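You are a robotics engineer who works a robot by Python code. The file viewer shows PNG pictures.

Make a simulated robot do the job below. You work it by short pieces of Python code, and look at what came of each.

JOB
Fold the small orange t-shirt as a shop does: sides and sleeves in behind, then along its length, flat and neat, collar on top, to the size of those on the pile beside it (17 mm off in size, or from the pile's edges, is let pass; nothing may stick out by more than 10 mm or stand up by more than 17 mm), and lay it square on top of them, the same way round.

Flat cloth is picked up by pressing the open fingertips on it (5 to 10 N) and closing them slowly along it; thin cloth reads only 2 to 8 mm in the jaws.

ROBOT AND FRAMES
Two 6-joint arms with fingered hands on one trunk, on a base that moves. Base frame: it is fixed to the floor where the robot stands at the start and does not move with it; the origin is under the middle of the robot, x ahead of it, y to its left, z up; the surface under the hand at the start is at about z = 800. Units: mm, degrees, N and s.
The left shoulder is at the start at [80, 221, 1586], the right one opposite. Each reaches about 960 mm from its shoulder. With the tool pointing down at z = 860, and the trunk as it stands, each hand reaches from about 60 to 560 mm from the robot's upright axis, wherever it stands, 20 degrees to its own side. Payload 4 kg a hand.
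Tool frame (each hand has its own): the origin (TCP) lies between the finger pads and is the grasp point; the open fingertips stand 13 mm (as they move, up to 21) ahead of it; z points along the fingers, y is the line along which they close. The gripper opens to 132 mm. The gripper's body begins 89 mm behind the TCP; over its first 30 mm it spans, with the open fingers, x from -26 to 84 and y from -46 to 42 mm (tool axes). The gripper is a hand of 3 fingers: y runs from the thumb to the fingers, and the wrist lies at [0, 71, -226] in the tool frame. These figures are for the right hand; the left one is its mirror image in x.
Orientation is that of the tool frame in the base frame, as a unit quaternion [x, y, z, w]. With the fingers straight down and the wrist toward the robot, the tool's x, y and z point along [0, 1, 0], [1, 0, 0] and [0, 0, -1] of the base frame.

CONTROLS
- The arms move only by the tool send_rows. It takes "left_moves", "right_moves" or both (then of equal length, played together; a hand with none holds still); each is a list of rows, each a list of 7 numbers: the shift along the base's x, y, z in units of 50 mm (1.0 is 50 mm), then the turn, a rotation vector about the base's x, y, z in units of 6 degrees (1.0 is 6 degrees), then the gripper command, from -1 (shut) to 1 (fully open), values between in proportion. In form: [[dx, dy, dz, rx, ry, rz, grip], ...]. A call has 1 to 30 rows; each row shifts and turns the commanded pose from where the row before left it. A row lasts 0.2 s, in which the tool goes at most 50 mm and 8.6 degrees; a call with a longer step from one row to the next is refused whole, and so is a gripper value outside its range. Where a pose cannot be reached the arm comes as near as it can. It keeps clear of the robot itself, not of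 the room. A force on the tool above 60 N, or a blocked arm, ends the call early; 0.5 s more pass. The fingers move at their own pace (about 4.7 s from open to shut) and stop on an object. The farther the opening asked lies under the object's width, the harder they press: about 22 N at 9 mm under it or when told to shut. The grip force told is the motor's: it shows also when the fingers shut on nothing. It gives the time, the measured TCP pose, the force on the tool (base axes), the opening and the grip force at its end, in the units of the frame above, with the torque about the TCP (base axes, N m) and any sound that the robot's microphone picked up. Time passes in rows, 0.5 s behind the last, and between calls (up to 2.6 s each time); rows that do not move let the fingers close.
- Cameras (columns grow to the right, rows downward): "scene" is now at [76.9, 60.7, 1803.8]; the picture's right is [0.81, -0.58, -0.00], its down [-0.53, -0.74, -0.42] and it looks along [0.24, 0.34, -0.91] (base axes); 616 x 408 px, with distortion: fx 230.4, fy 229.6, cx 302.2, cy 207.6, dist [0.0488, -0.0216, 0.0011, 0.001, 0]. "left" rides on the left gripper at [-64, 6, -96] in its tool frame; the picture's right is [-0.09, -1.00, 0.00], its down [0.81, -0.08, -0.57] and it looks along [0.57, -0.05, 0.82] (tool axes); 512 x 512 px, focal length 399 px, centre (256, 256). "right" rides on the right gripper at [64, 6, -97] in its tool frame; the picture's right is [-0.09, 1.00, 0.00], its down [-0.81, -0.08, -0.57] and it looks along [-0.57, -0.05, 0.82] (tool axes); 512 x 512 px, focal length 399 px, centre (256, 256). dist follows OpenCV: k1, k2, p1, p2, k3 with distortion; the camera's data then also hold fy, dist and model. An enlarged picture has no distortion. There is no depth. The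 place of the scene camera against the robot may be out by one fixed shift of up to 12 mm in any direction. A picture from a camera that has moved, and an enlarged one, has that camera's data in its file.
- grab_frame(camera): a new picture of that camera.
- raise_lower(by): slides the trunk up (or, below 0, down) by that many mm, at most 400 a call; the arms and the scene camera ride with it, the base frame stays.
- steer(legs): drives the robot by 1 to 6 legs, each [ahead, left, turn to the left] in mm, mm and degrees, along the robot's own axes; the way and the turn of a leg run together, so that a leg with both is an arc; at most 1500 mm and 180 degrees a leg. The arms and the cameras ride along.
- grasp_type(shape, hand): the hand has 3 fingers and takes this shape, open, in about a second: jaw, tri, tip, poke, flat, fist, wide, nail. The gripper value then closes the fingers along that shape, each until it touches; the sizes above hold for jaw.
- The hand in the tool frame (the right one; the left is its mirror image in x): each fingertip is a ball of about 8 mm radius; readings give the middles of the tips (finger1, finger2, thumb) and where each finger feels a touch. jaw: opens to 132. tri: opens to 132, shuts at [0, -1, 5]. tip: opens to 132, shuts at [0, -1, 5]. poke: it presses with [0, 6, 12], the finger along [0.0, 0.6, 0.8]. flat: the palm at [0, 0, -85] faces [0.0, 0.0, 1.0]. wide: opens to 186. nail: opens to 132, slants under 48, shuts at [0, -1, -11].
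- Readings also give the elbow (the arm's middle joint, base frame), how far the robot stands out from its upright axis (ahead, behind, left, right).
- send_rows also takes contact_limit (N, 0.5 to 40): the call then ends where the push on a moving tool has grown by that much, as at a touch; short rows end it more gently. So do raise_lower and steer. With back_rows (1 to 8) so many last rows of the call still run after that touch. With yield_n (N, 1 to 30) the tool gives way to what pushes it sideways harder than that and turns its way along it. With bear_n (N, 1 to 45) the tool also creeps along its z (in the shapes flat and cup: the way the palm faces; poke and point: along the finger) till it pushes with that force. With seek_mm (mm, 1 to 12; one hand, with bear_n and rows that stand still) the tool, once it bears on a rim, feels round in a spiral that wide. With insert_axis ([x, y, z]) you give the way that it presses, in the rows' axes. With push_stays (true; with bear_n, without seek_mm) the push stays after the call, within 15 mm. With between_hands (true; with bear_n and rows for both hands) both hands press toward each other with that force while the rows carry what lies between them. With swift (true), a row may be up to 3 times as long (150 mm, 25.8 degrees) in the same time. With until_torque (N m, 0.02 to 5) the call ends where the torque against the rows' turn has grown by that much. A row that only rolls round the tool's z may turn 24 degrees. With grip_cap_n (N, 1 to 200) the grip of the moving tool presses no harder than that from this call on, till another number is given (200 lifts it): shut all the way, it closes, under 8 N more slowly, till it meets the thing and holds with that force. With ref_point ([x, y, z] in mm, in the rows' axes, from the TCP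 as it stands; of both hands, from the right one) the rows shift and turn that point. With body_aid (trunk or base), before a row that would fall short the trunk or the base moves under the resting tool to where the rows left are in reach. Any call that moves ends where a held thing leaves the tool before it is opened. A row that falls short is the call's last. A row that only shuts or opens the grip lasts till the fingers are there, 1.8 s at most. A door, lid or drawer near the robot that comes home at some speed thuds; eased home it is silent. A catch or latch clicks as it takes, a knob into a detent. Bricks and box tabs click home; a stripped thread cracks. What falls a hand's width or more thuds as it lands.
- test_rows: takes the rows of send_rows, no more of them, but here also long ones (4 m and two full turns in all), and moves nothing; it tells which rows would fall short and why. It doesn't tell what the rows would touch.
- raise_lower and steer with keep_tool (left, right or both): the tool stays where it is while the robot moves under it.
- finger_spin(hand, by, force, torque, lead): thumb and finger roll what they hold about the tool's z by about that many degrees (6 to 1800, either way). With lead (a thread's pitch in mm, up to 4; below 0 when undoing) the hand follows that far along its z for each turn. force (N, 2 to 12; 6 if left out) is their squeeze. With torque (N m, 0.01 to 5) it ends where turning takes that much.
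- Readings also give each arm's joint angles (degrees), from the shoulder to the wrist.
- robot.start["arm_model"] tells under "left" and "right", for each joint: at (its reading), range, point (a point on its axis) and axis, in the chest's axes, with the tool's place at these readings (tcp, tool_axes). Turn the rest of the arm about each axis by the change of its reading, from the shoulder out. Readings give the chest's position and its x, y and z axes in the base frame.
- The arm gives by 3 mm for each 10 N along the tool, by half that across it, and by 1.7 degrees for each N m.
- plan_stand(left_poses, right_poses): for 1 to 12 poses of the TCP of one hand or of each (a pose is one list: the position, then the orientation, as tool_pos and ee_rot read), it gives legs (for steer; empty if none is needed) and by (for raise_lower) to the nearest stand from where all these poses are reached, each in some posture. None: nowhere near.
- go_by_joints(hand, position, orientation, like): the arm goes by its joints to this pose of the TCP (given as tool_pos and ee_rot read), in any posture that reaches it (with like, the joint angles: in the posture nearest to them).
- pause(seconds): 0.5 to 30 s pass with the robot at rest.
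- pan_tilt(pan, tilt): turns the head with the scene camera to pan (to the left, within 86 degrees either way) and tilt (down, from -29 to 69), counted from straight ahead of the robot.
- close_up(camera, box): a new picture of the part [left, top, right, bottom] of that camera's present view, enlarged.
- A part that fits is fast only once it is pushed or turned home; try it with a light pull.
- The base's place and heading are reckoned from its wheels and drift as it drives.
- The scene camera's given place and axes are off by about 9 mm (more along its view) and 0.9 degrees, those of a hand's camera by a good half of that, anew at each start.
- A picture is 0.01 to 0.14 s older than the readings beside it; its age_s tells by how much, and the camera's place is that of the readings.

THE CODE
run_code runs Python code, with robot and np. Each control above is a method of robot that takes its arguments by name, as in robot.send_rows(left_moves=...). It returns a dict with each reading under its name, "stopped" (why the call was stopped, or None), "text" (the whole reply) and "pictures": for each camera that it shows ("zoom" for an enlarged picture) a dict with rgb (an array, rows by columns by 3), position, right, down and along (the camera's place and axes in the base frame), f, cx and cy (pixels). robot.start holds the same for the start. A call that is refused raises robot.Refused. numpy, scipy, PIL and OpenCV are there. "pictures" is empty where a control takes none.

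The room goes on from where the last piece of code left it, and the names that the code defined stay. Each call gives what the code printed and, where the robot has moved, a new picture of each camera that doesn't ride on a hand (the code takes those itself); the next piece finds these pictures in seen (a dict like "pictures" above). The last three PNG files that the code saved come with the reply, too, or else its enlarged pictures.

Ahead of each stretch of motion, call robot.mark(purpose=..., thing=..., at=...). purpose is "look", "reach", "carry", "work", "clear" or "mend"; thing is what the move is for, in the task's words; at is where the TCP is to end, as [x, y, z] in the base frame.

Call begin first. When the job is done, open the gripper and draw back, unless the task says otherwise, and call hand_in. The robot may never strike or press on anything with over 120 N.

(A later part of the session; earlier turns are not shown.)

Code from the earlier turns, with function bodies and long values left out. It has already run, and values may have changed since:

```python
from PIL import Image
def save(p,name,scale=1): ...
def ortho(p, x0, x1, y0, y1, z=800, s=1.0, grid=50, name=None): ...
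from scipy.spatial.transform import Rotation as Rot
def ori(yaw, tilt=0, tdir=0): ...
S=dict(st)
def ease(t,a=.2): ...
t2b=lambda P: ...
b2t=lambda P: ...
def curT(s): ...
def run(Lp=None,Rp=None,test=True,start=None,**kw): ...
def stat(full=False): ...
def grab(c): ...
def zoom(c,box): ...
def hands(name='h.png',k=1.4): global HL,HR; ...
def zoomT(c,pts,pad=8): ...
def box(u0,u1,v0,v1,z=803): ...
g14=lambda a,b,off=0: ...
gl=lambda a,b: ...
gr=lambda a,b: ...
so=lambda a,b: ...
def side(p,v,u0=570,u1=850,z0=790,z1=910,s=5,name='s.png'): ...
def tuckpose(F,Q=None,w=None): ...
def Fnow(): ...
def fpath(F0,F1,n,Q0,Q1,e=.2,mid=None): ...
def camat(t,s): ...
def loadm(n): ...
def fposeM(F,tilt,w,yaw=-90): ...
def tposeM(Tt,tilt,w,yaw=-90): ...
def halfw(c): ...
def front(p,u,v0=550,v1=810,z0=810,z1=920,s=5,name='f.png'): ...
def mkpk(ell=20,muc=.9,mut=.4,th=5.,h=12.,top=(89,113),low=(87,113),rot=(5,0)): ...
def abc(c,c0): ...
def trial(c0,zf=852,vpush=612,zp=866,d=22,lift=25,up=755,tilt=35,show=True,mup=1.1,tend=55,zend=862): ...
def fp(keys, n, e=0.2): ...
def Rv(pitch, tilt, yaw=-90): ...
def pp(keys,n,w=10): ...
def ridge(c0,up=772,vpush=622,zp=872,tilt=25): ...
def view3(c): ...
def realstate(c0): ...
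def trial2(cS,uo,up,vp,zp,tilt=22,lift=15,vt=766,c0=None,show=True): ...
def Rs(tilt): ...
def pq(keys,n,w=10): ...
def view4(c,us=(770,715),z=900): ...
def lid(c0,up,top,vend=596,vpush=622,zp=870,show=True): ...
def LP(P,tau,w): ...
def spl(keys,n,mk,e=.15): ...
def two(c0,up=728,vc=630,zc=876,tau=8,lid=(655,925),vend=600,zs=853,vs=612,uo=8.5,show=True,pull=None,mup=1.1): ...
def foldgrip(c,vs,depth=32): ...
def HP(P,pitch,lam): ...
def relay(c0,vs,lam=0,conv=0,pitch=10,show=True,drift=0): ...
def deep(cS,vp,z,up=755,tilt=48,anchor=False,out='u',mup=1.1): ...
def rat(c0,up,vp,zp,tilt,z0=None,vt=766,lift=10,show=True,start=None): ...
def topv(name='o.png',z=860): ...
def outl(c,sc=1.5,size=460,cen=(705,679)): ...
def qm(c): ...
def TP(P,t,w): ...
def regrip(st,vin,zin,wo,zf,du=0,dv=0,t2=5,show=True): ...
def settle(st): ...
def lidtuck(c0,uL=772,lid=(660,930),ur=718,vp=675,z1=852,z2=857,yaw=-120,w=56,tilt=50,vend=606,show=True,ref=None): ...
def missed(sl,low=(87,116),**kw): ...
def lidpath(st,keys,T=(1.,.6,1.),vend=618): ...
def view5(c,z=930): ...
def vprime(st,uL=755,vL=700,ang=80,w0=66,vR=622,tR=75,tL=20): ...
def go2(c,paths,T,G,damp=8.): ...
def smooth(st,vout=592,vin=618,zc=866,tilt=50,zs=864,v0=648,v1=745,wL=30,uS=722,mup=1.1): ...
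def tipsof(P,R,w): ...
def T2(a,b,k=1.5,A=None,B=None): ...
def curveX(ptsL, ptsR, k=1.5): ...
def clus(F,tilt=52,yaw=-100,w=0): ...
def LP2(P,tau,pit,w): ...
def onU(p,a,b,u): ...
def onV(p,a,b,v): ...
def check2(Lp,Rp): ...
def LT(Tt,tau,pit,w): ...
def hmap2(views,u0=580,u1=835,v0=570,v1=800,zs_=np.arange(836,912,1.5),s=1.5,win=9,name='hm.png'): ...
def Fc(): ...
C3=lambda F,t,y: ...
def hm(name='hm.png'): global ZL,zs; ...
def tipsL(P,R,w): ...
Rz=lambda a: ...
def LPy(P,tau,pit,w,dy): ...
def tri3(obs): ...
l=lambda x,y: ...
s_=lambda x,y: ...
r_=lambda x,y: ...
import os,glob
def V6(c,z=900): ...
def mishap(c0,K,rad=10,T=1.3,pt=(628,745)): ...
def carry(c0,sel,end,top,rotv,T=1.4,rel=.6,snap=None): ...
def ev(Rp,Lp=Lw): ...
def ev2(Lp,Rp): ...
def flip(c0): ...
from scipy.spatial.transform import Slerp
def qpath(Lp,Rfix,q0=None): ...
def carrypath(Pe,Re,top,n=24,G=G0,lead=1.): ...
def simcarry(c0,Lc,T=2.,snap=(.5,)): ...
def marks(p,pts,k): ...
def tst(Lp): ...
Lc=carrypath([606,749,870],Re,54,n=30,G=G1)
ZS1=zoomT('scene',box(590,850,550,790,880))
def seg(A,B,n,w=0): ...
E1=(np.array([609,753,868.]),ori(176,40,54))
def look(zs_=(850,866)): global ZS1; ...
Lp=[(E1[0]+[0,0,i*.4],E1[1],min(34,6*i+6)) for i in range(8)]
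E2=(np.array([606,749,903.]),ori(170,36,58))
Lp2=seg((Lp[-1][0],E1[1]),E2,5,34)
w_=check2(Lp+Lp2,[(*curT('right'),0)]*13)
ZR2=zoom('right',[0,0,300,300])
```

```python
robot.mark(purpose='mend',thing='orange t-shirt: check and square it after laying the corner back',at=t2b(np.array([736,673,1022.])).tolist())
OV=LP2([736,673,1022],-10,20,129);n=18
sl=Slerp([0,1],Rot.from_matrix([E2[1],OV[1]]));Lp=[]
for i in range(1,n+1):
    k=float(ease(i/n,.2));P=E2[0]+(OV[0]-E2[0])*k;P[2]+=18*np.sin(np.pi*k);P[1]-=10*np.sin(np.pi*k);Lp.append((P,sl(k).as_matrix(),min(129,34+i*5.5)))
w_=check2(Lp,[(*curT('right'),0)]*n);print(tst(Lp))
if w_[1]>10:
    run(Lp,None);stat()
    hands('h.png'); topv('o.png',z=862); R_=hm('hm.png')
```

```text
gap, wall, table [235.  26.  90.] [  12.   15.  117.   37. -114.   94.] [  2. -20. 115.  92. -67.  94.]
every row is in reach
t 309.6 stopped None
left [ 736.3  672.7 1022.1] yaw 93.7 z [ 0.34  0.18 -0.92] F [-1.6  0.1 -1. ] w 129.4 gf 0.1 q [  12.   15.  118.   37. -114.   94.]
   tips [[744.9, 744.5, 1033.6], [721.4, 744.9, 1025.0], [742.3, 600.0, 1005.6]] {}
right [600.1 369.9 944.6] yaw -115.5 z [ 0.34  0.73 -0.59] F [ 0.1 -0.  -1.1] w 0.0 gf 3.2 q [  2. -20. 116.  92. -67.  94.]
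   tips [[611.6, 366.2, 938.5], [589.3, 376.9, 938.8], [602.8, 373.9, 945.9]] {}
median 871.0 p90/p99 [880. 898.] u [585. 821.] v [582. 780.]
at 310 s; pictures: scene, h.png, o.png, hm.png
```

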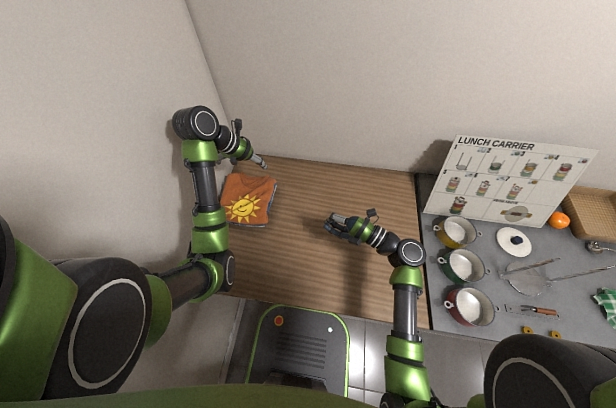

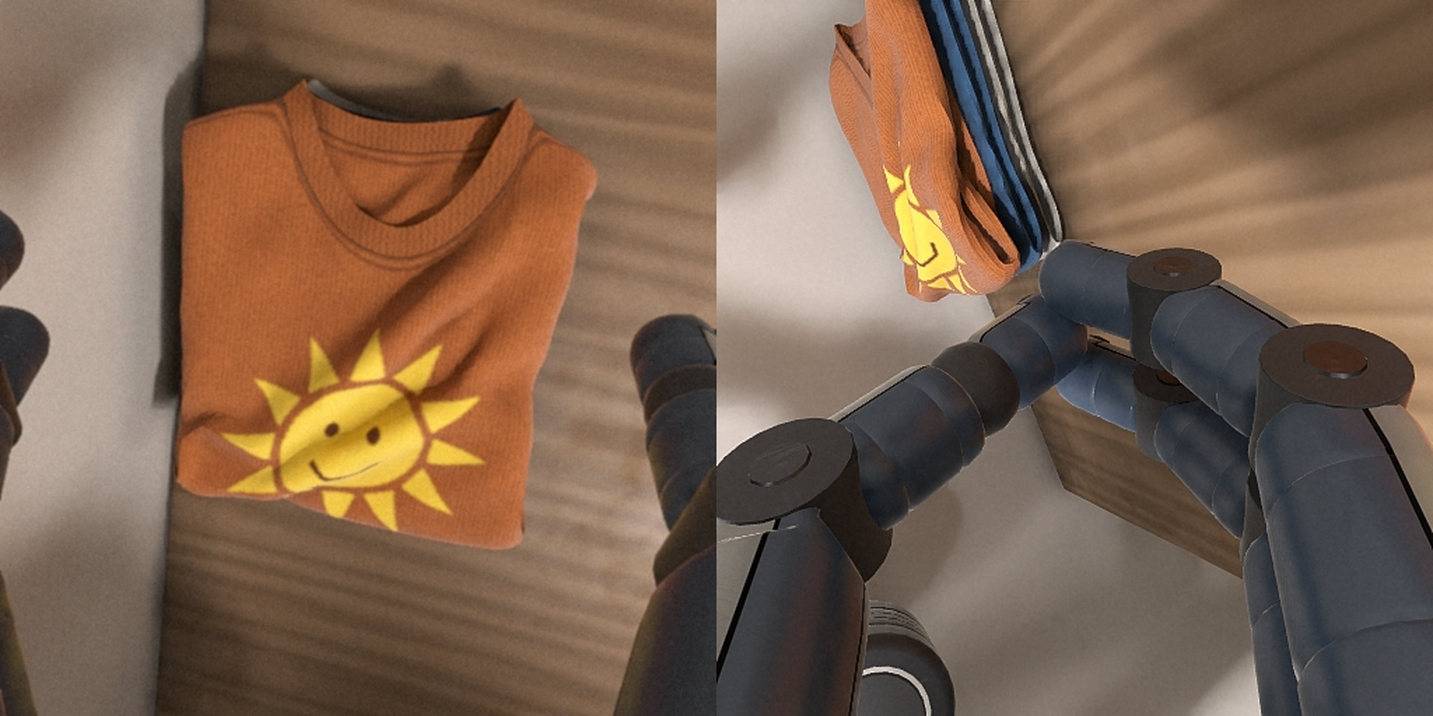

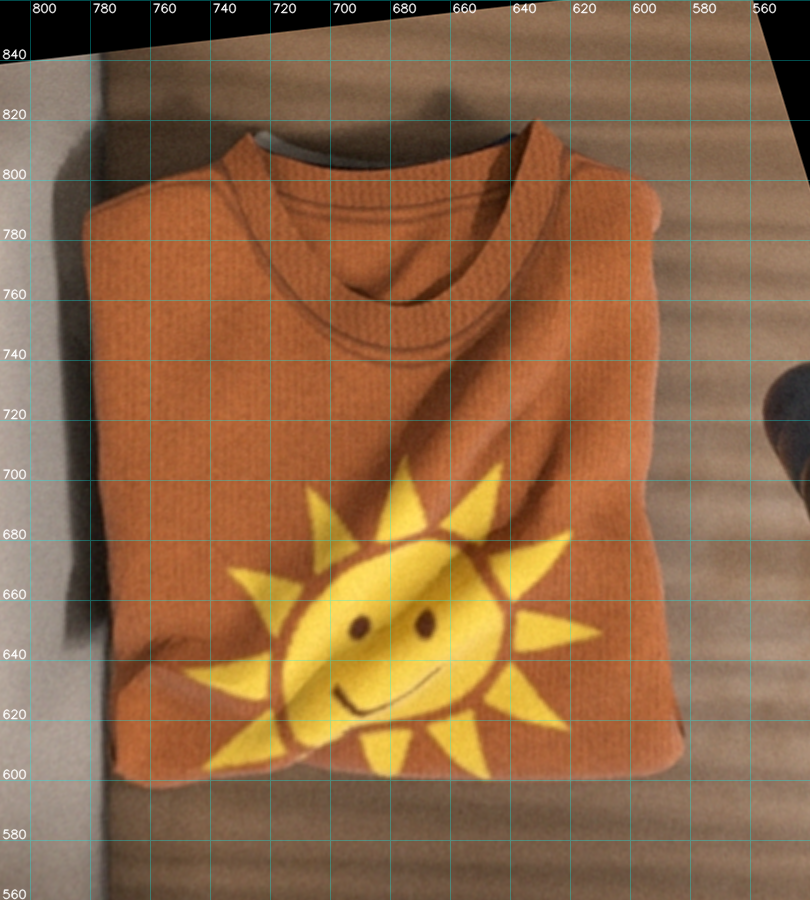

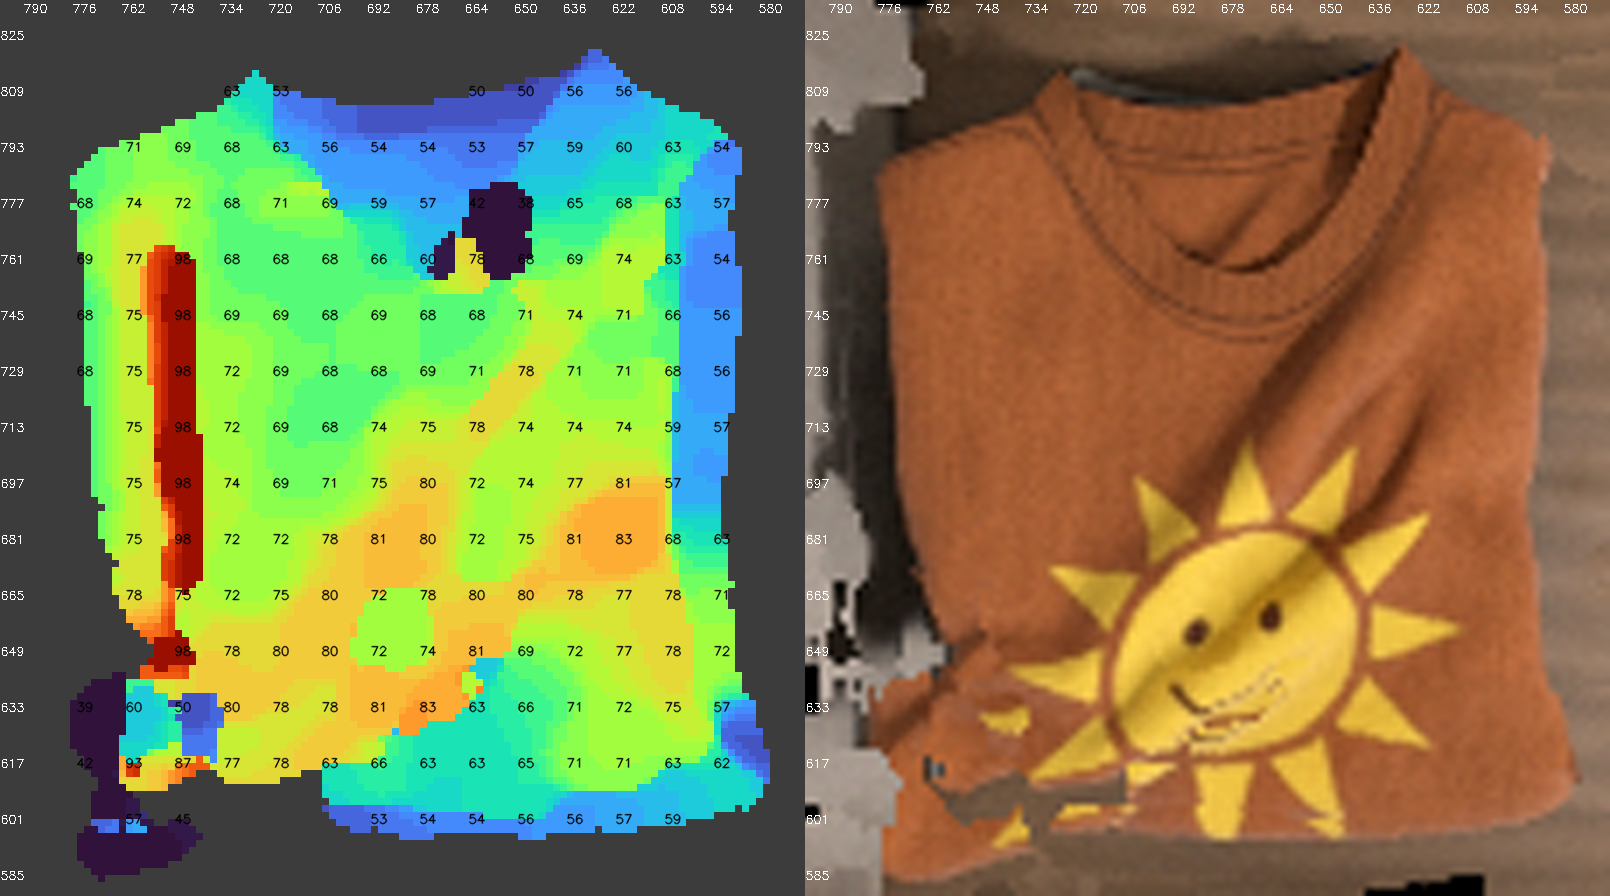

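```python
robot.mark(purpose='work',thing='orange t-shirt: square and smooth it on the pile',at=t2b(np.array([748,758,878.])).tolist())
th0=tipsL(*OV)[2];n=20
Lp=spl([(th0,-10,20,129),([742,650,975],-25,18,90),([747,725,920],-44,9,45),([748,750,892],-50,4,24)],n,LT)[1:]
Lp=[(P,R,max(24,129-5.6*(i+1))) for i,(P,R,w) in enumerate(Lp)]
Rp=spl([(Fc(),54,-115),([615,520,920],54,-112),([632,640,903],54,-110),([636,660,890],54,-110)],n,C3)[1:]
Ld=[LT([748,750,z],-50,4,24) for z in(884,876,869,864,861)]
Rd=[clus([636,660,z],54,-110) for z in(881,872,865,860,857)]
w_=check2(Lp+Ld,Rp+Rd);print(tipsL(*Ld[-1]).round(),min(tipsL(*p)[:,2].min() for p in Lp))
if w_[0]>10 and w_[1]>8:
    run(Lp,Rp,grip_cap_n=10);stat()
    run(Ld,Rd,contact_limit=9);stat();look()
```

```text
gap, wall, table [34. 19. 43.] [  2.  16.  87. -10. -98.  87.] [-42.   6.  77. 111. -30.  69.]
[[734. 776. 890.]
 [758. 776. 892.]
 [748. 749. 860.]] 891.2358216026431
t 314.7 stopped None
left [746.2 760.6 909.2] yaw 94.1 z [ 0.04  0.76 -0.64] F [-0.9 -0.9 -0.6] w 24.2 gf 0.0 q [   2.   16.   92.  -10. -104.   86.]
   tips [[757.6, 777.3, 922.1], [733.0, 777.0, 920.5], [747.0, 750.6, 890.4]] {}
right [636.1 660.4 899.4] yaw -110.0 z [ 0.27  0.76 -0.59] F [ 0.6 -0.6 -0.4] w 0.0 gf 3.2 q [-42.   4.  84. 101. -29.  80.]
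   tips [[648.0, 657.8, 893.3], [624.7, 666.3, 893.6], [636.8, 664.9, 902.1]] {}
t 316.7 stopped None
left [746.4 758.8 879.2] yaw 95.2 z [ 0.04  0.77 -0.64] F [-0.8 -0.2  0.9] w 23.9 gf 0.1 q [  2.  15.  88. -10. -98.  87.]
   tips [[757.5, 775.5, 892.3], [733.0, 775.0, 890.4], [747.9, 749.3, 861.1]] {}
right [636.3 660.7 868. ] yaw -109.7 z [ 0.29  0.76 -0.59] F [ 0.1 -1.   3.7] w 0.0 gf 10.1 q [-42.   5.  78. 110. -30.  69.]
   tips [[648.3, 658.8, 862.8], [625.1, 666.6, 862.1], [637.5, 664.0, 866.5]] {}
at 318 s; pictures: scene, h.png, so.png
```

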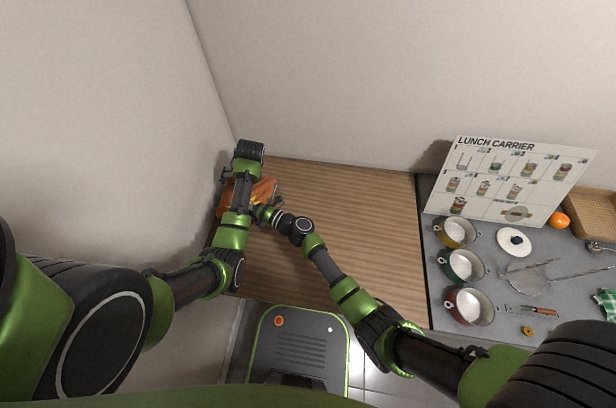

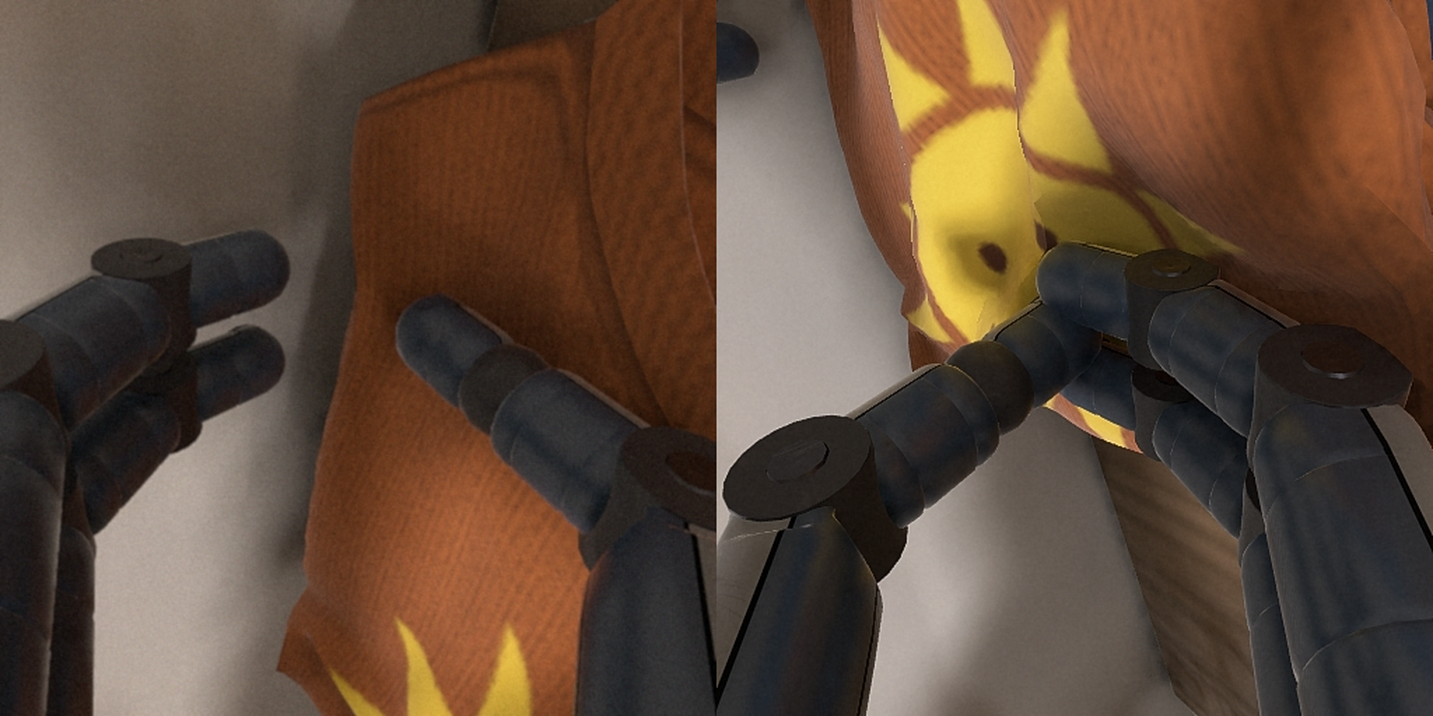

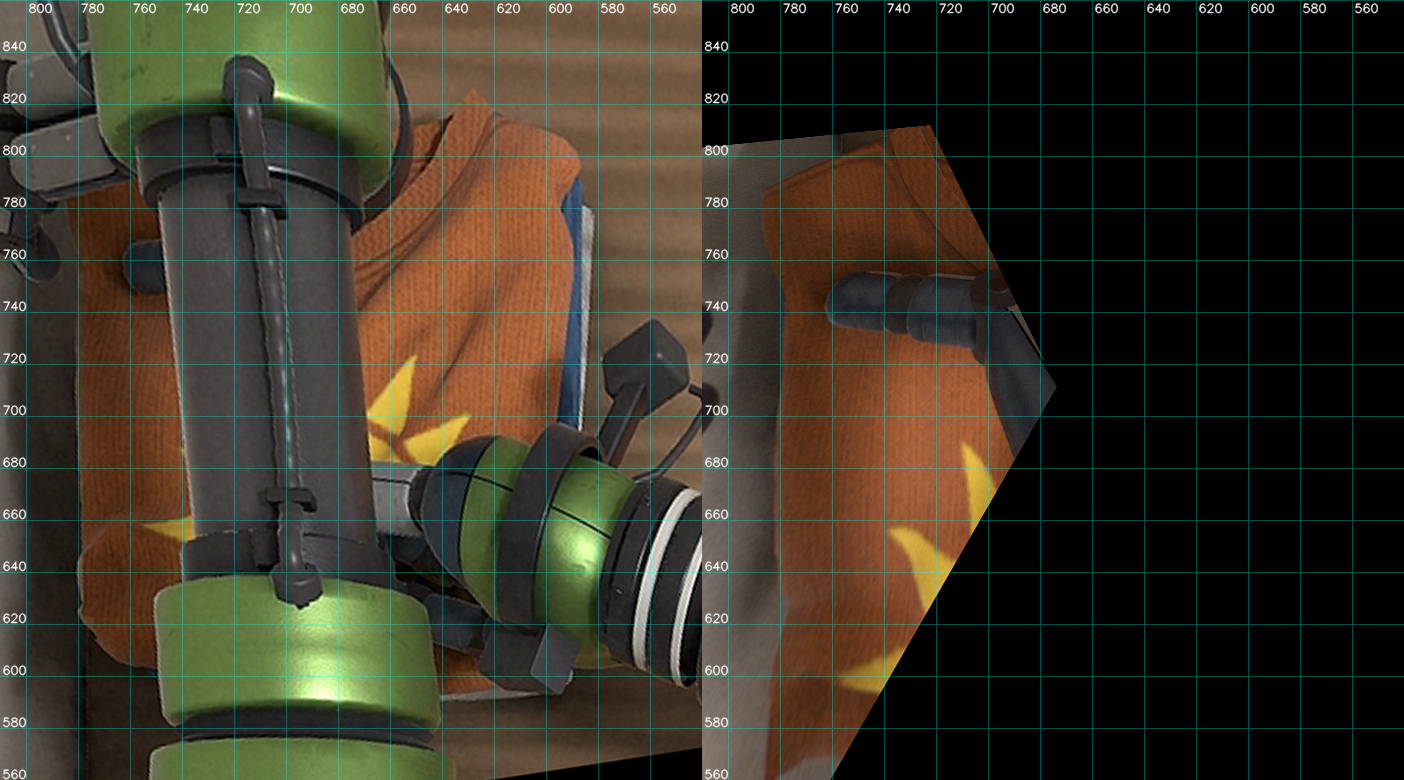

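```python
run([LT([748,750,z],-50,4,24) for z in(858.5,856.5)],[clus([636,660,z],54,-110) for z in(856.5,856)],contact_limit=7);stat()
HL0=grab('left')
fl=b2t(S['left_force'])[2];fr=b2t(S['right_force'])[2]
n=7;ks=[float(ease(i/n,.15)) for i in range(1,n+1)]
if 2<fl<10 and 2<fr<10:
    Lp=[LT(np.array([748,750,856.5])+k*np.array([8,-9,-.5]),-50,4,24) for k in ks]
    Rp=[clus(np.array([636,660,856])+k*np.array([-2,9,0]),54,-110-2*k) for k in ks]
    run(Lp,Rp);stat()
look()
```

```text
t 321.9 stopped None
left [746.8 758.8 875.5] yaw 94.6 z [ 0.05  0.76 -0.64] F [-1.9 -0.9  3.9] w 23.8 gf 0.0 q [  2.  15.  87. -10. -98.  87.]
   tips [[758.1, 775.5, 888.5], [733.6, 775.2, 886.6], [748.0, 749.1, 858.6]] {}
right [636.3 660.1 866.9] yaw -109.9 z [ 0.27  0.76 -0.59] F [-0.4 -1.1  5.7] w 0.0 gf 10.0 q [-42.   6.  78. 110. -30.  70.]
   tips [[648.2, 658.4, 861.5], [626.6, 666.3, 861.4], [637.4, 663.5, 865.4]] {}
t 324.1 stopped None
left [753.8 753.3 874.8] yaw 94.9 z [ 0.04  0.77 -0.64] F [-4.   3.3  6.6] w 24.6 gf 0.1 q [  1.  17.  85. -10. -97.  88.]
   tips [[764.9, 769.9, 887.9], [740.4, 769.5, 886.2], [754.9, 742.5, 857.5]] {}
right [634.6 668.5 865.3] yaw -111.3 z [ 0.3   0.75 -0.59] F [ 1.3 -3.5  8.5] w 0.0 gf 10.4 q [-44.   6.  77. 113. -27.  66.]
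   tips [[646.4, 666.3, 860.0], [625.1, 675.0, 859.8], [635.8, 671.8, 863.8]] {}
at 326 s; pictures: scene, h.png, so.png
```

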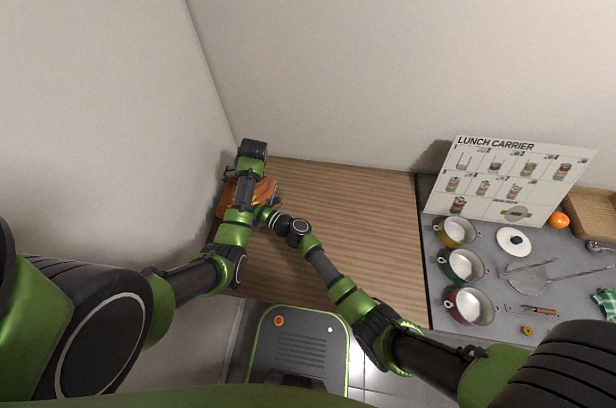

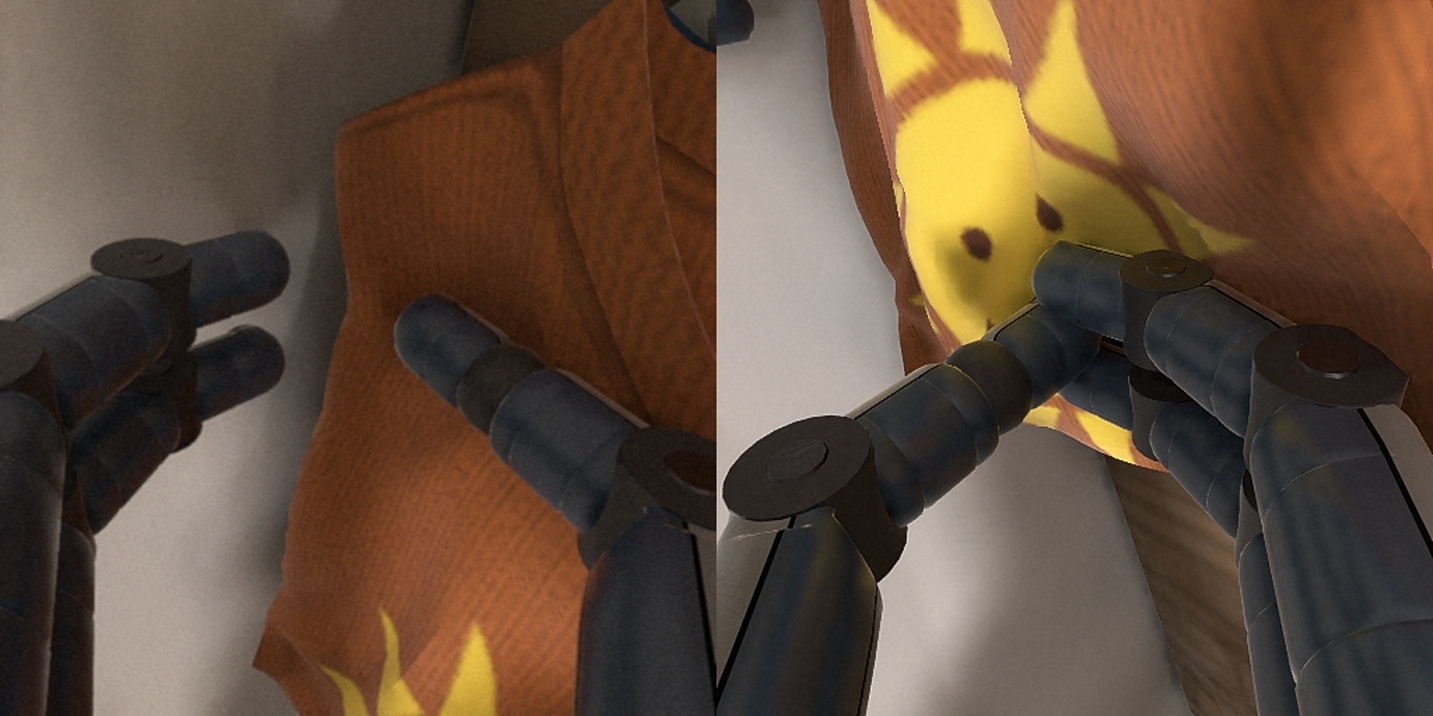

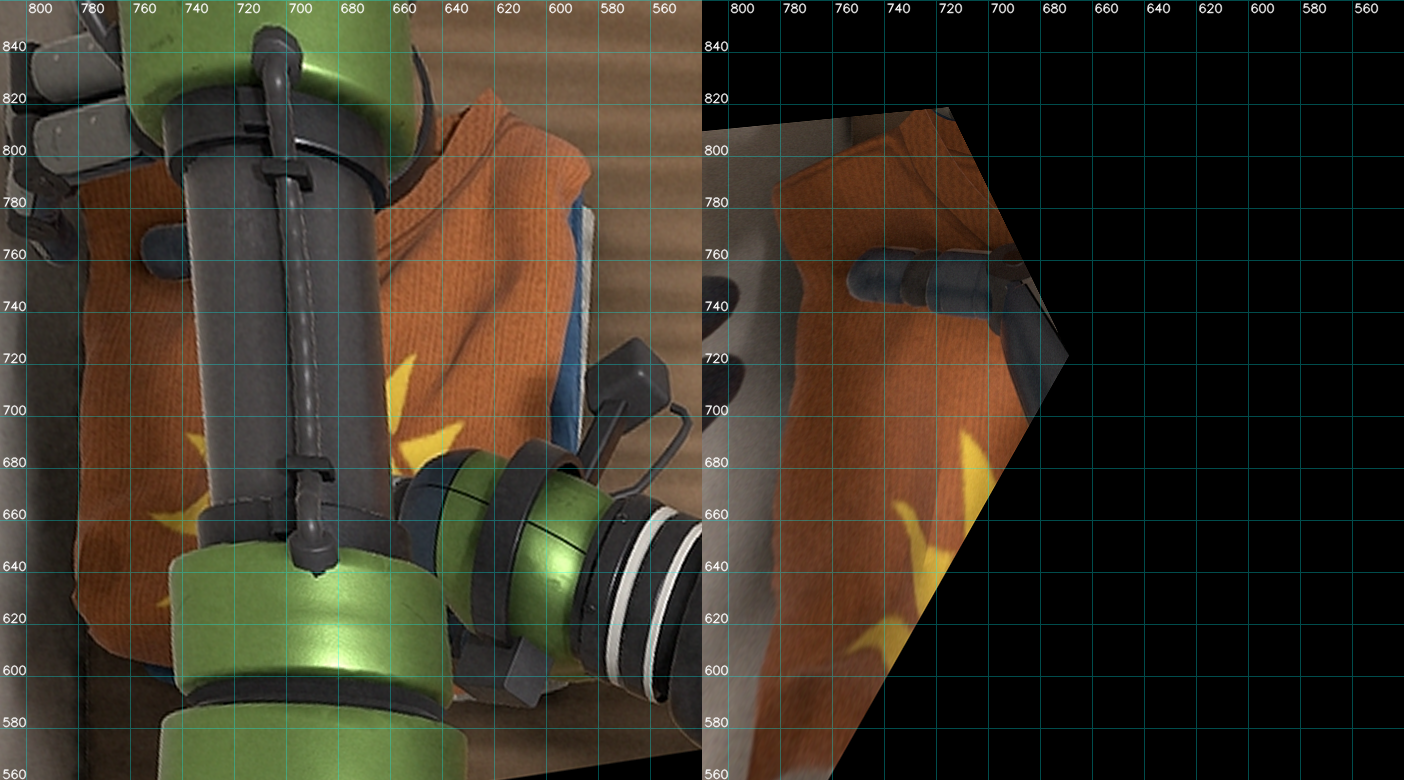

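```python
TL=np.array([756,741,856.]);FR=np.array([634,669,856.])
Lp=[LT(TL+[0,0,z],-50,4+z/10,24) for z in(5,13,23,32,36)]
Rp=[clus(FR+[0,0,z],54,-112) for z in(5,13,23,32,36)]
run(Lp,Rp);stat();look()
```

```text
t 329.9 stopped None
left [755.  749.9 907.6] yaw 98.6 z [ 0.09  0.77 -0.64] F [-1.  -0.3 -0.6] w 23.6 gf 0.1 q [   0.   15.   93.  -10. -100.   88.]
   tips [[765.5, 766.5, 921.3], [741.1, 766.3, 918.0], [756.8, 739.4, 888.8]] {}
right [634.  671.  898.4] yaw -112.3 z [ 0.3   0.75 -0.58] F [-0.5 -0.8 -0.8] w 0.0 gf 2.7 q [-44.   5.  84. 104. -24.  77.]
   tips [[645.3, 667.8, 891.6], [622.9, 677.1, 891.6], [635.7, 674.4, 900.2]] {}
at 331 s; pictures: scene, h.png, so.png
```

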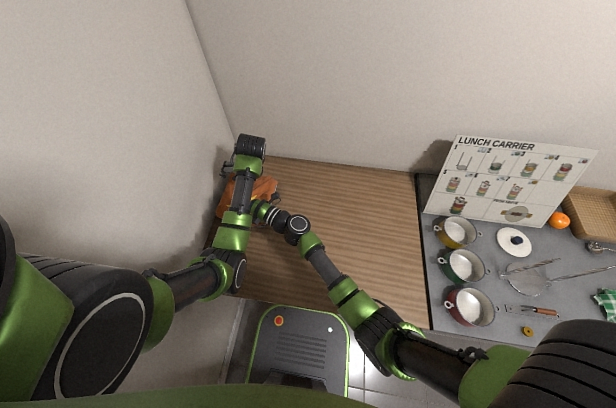

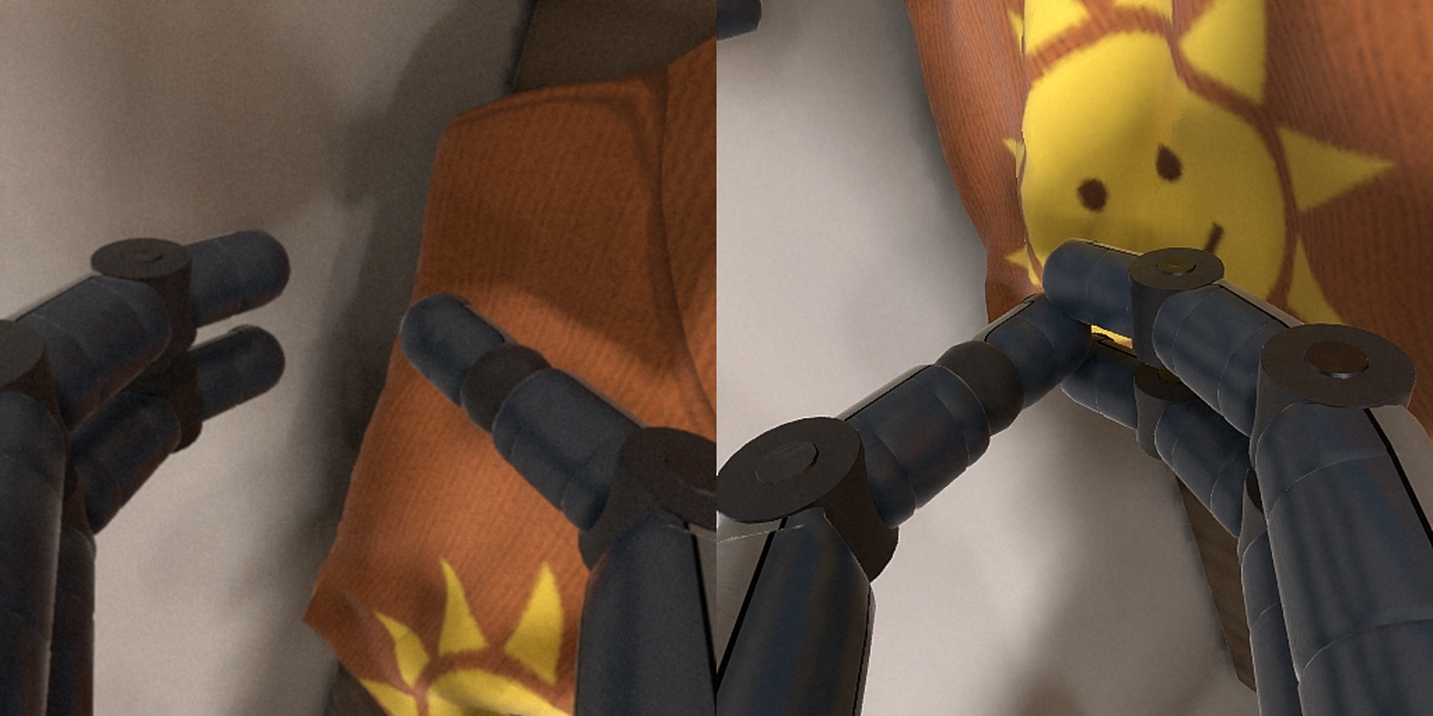

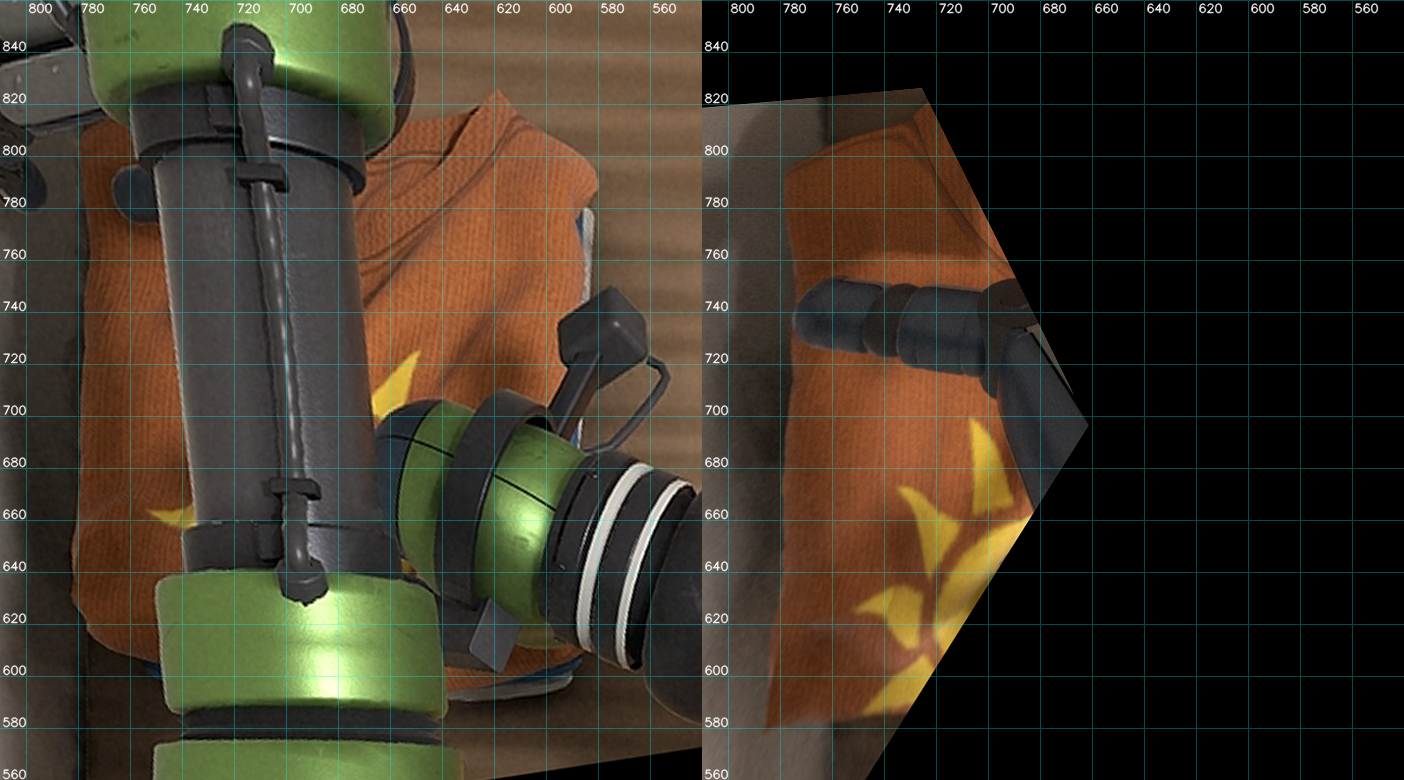

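```python
robot.mark(purpose='clear',thing='orange t-shirt',at=t2b(np.array([755,676,1075.])).tolist())
n=18;PL=curT('left')[0]
Lp=spl([(PL,-50,7.6,24),([755,735,950],-40,14,60),([755,700,1020],-22,22,100),([755,676,1075],-10,27,129)],n,LP2)[1:]
Lp=[(P,R,min(129,24+6*(i+1))) for i,(P,R,w) in enumerate(Lp)]
Rp=spl([(FR+[0,0,36],54,-112),([640,620,905],54,-111),([650,535,905],54,-110)],10,C3)[1:];Rp+=[Rp[-1]]*(n-10)
w_=check2(Lp,Rp)
if w_[0]>10 and w_[1]>8:
    run(Lp,Rp);stat()
    hands('h.png'); topv('o.png',z=862); R_=hm('hm.png');print(np.round(HL['position']))
```

```text
gap, wall, table [26. 27. 80.] [  13.   18.  121.   39. -114.   95.] [-25.  -4.  96.  93. -45.  89.]
t 335.1 stopped None
left [ 755.2  675.8 1074.9] yaw 94.9 z [ 0.45  0.18 -0.88] F [-0.8  0.4 -0.8] w 130.0 gf 0.0 q [  12.   18.  122.   39. -114.   95.]
   tips [[762.0, 748.2, 1086.9], [741.6, 748.2, 1074.9], [763.4, 604.4, 1059.6]] {}
right [650.  535.5 914.3] yaw -110.7 z [ 0.28  0.76 -0.59] F [ 0.5 -0.  -0.1] w 0.0 gf 2.6 q [-25.  -5.  97.  94. -45.  89.]
   tips [[661.7, 532.6, 907.6], [640.1, 540.4, 908.5], [651.9, 539.8, 916.5]] {}
median 868.0 p90/p99 [877.  881.5] u [595. 823.] v [582. 782.]
[ 767.  663. 1188.]
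at 335 s; pictures: scene, h.png, o.png, hm.png
```

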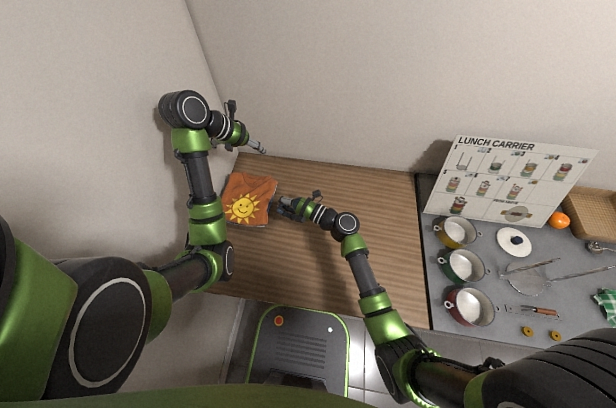

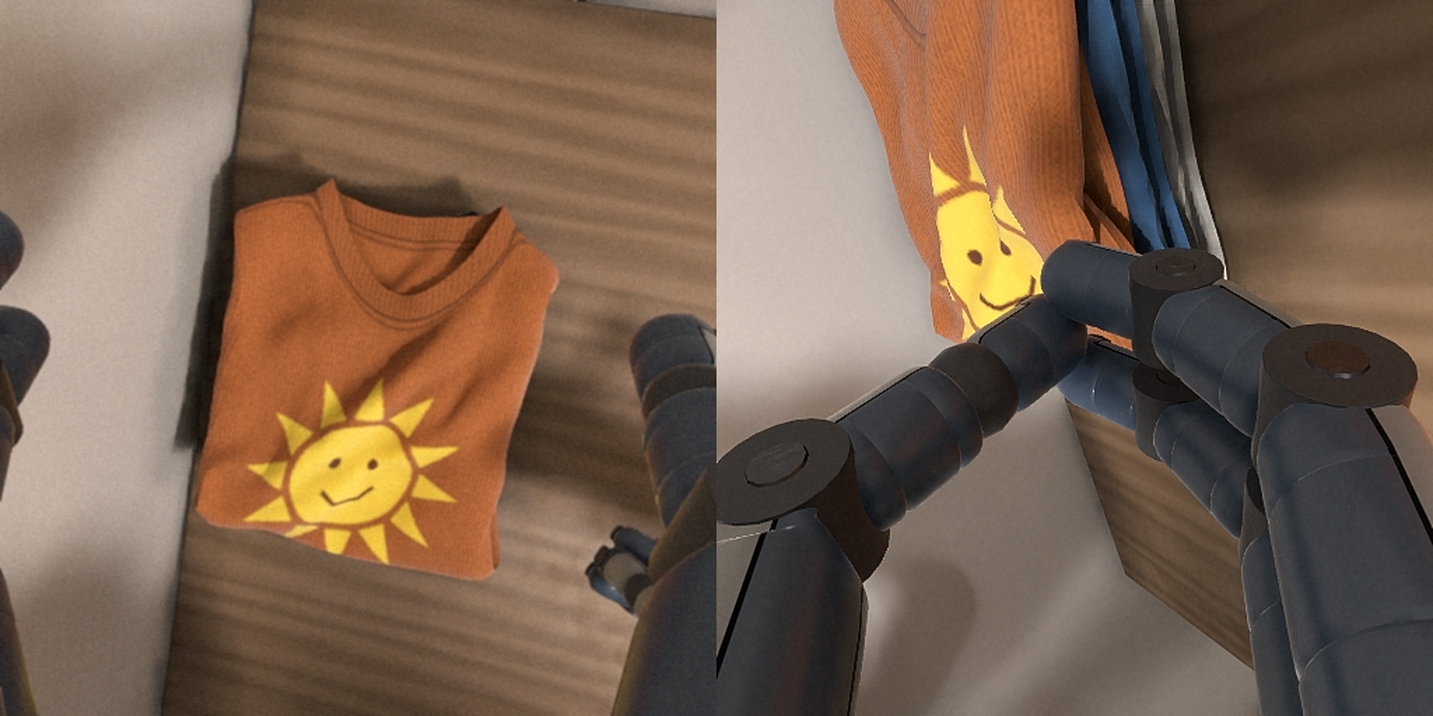

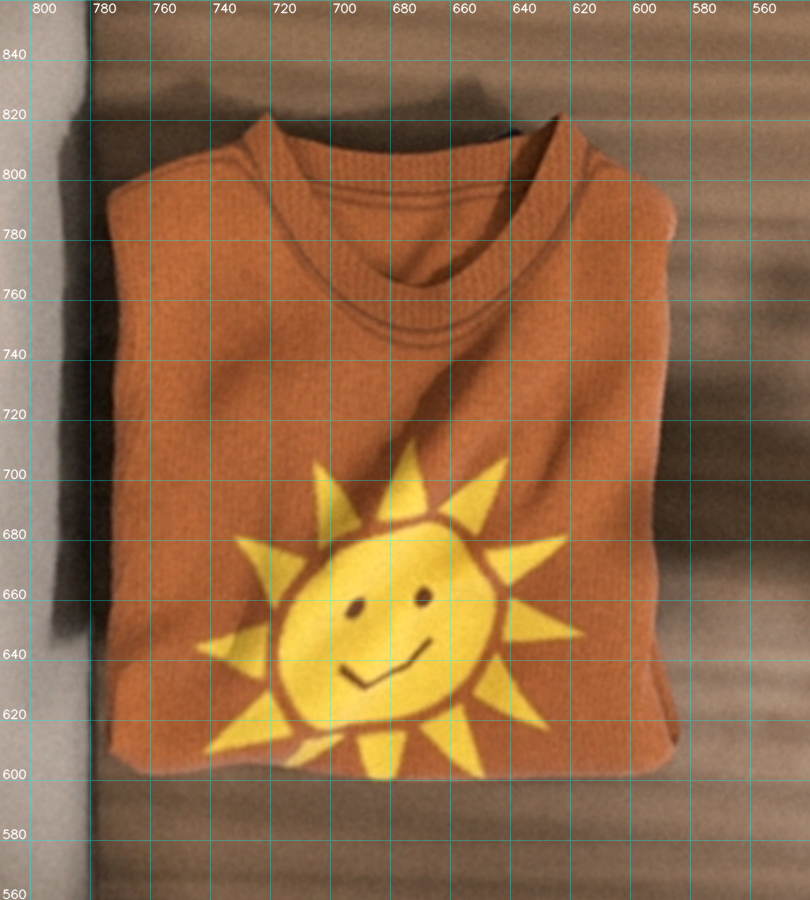

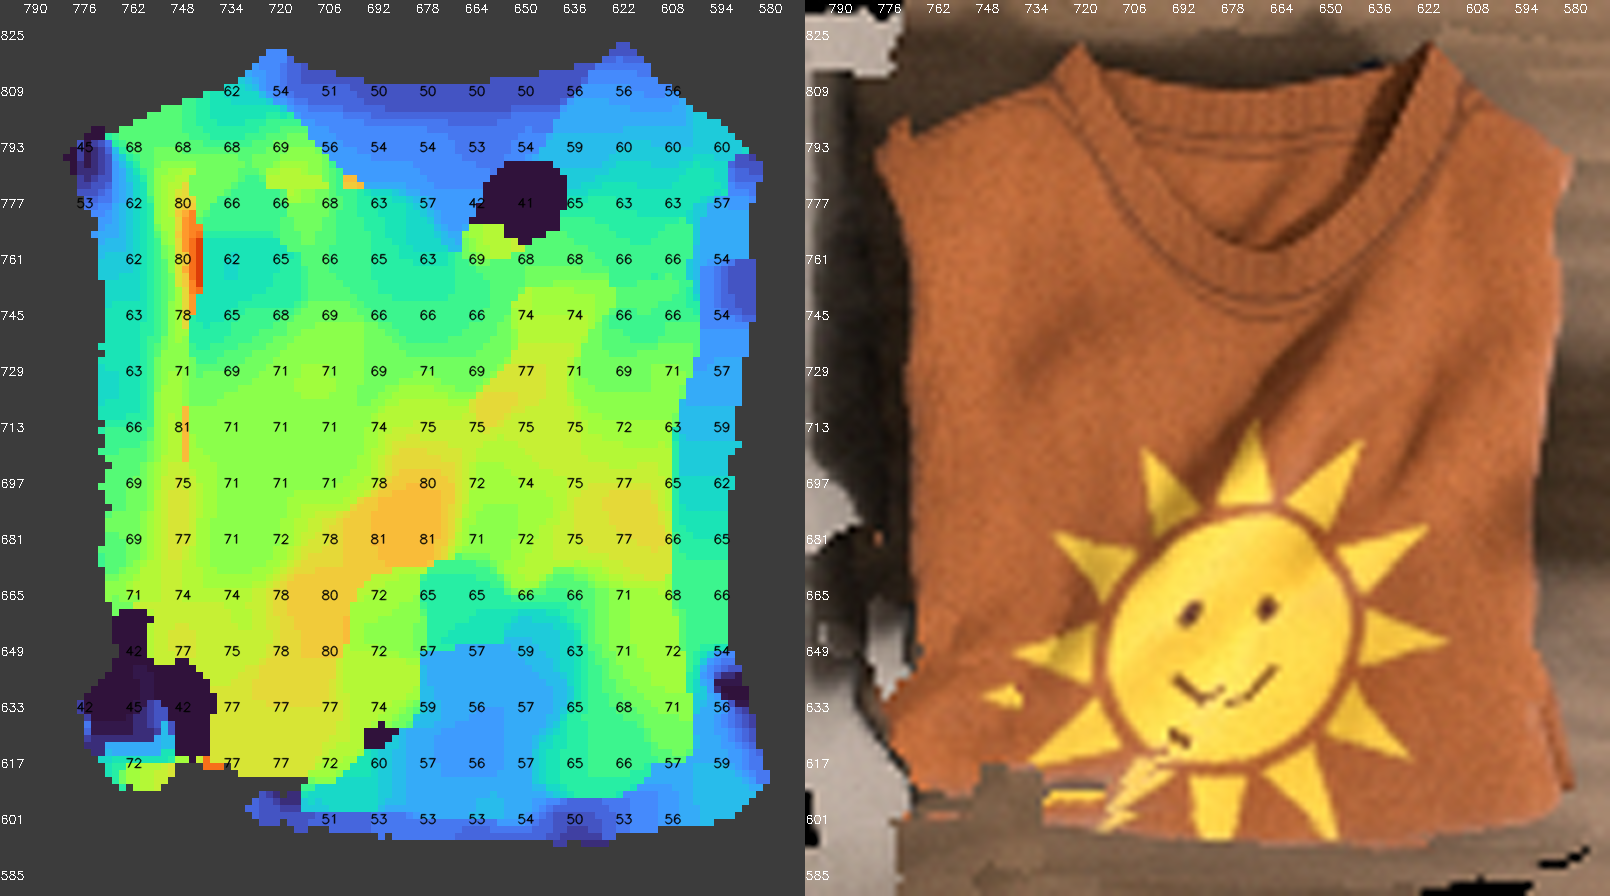

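```python
robot.mark(purpose='work',thing='orange t-shirt: pat the ridge flat',at=t2b(np.array([643,732,870.])).tolist())
Lf=(*curT('left'),129)
def pats(pts,zlow=861,zup=893,start=None):
    F=np.array(Fc() if start is None else start);o=[]
    for i,(u,v) in enumerate(pts):
        d=np.hypot(u-F[0],v-F[1]);mid=[(u+F[0])/2,(v+F[1])/2,zup+6]
        keys=[(F,54,-110)]+([([F[0],F[1],zup-10],54,-110)] if F[2]<880 else [])+[(mid,54,-110),([u,v,zup-8],54,-110),([u,v,zlow],54,-110)]
        o.append(spl(keys,int(8+d/25),C3)[1:]+[clus([u,v,zlow],54,-110)]);F=np.array([u,v,zlow*1.])
    return o,F
PP,F=pats([(728,664),(693,696),(644,731)],start=[650,535,905])
up=[clus(F+[0,0,z],54,-110) for z in(6,16,27,34)]
allp=sum(PP,[])+up;w_=check2([Lf]*len(allp),allp)
if w_[0]>10:
    for p in PP:
        run(None,p);print(Fc().round(1),b2t(S['right_force']).round(1),S['stopped'])
    run(None,up);stat()
    hands('h.png'); topv('o.png',z=862)
```

```text
gap, wall, table [69. 33. 47.] [  13.   18.  121.   39. -114.   95.] [-48.  14.  73. 108. -23.  73.]
[727.7 663.8 861.9] [ 0.1 -0.2  2.5] None
[693.2 696.5 861.1] [ 0.5 -0.4  1.6] None
[643.8 731.3 861.3] [ 0.4 -0.1  2.9] None
t 345.4 stopped None
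left [ 755.1  676.4 1074.6] yaw 94.9 z [ 0.45  0.18 -0.88] F [-1.1  0.4 -1.2] w 130.0 gf 0.1 q [  12.   18.  122.   39. -114.   95.]
   tips [[762.0, 748.9, 1086.6], [741.5, 748.9, 1074.6], [763.4, 605.1, 1059.3]] {}
right [644.2 731.2 902.8] yaw -110.8 z [ 0.28  0.76 -0.59] F [ 0.5 -0.9 -1.1] w 0.0 gf 2.9 q [-48.  13.  74. 107. -23.  74.]
   tips [[656.3, 728.5, 896.3], [634.0, 736.7, 896.6], [646.2, 736.7, 903.7]] {}
at 346 s; pictures: scene, h.png, o.png
```

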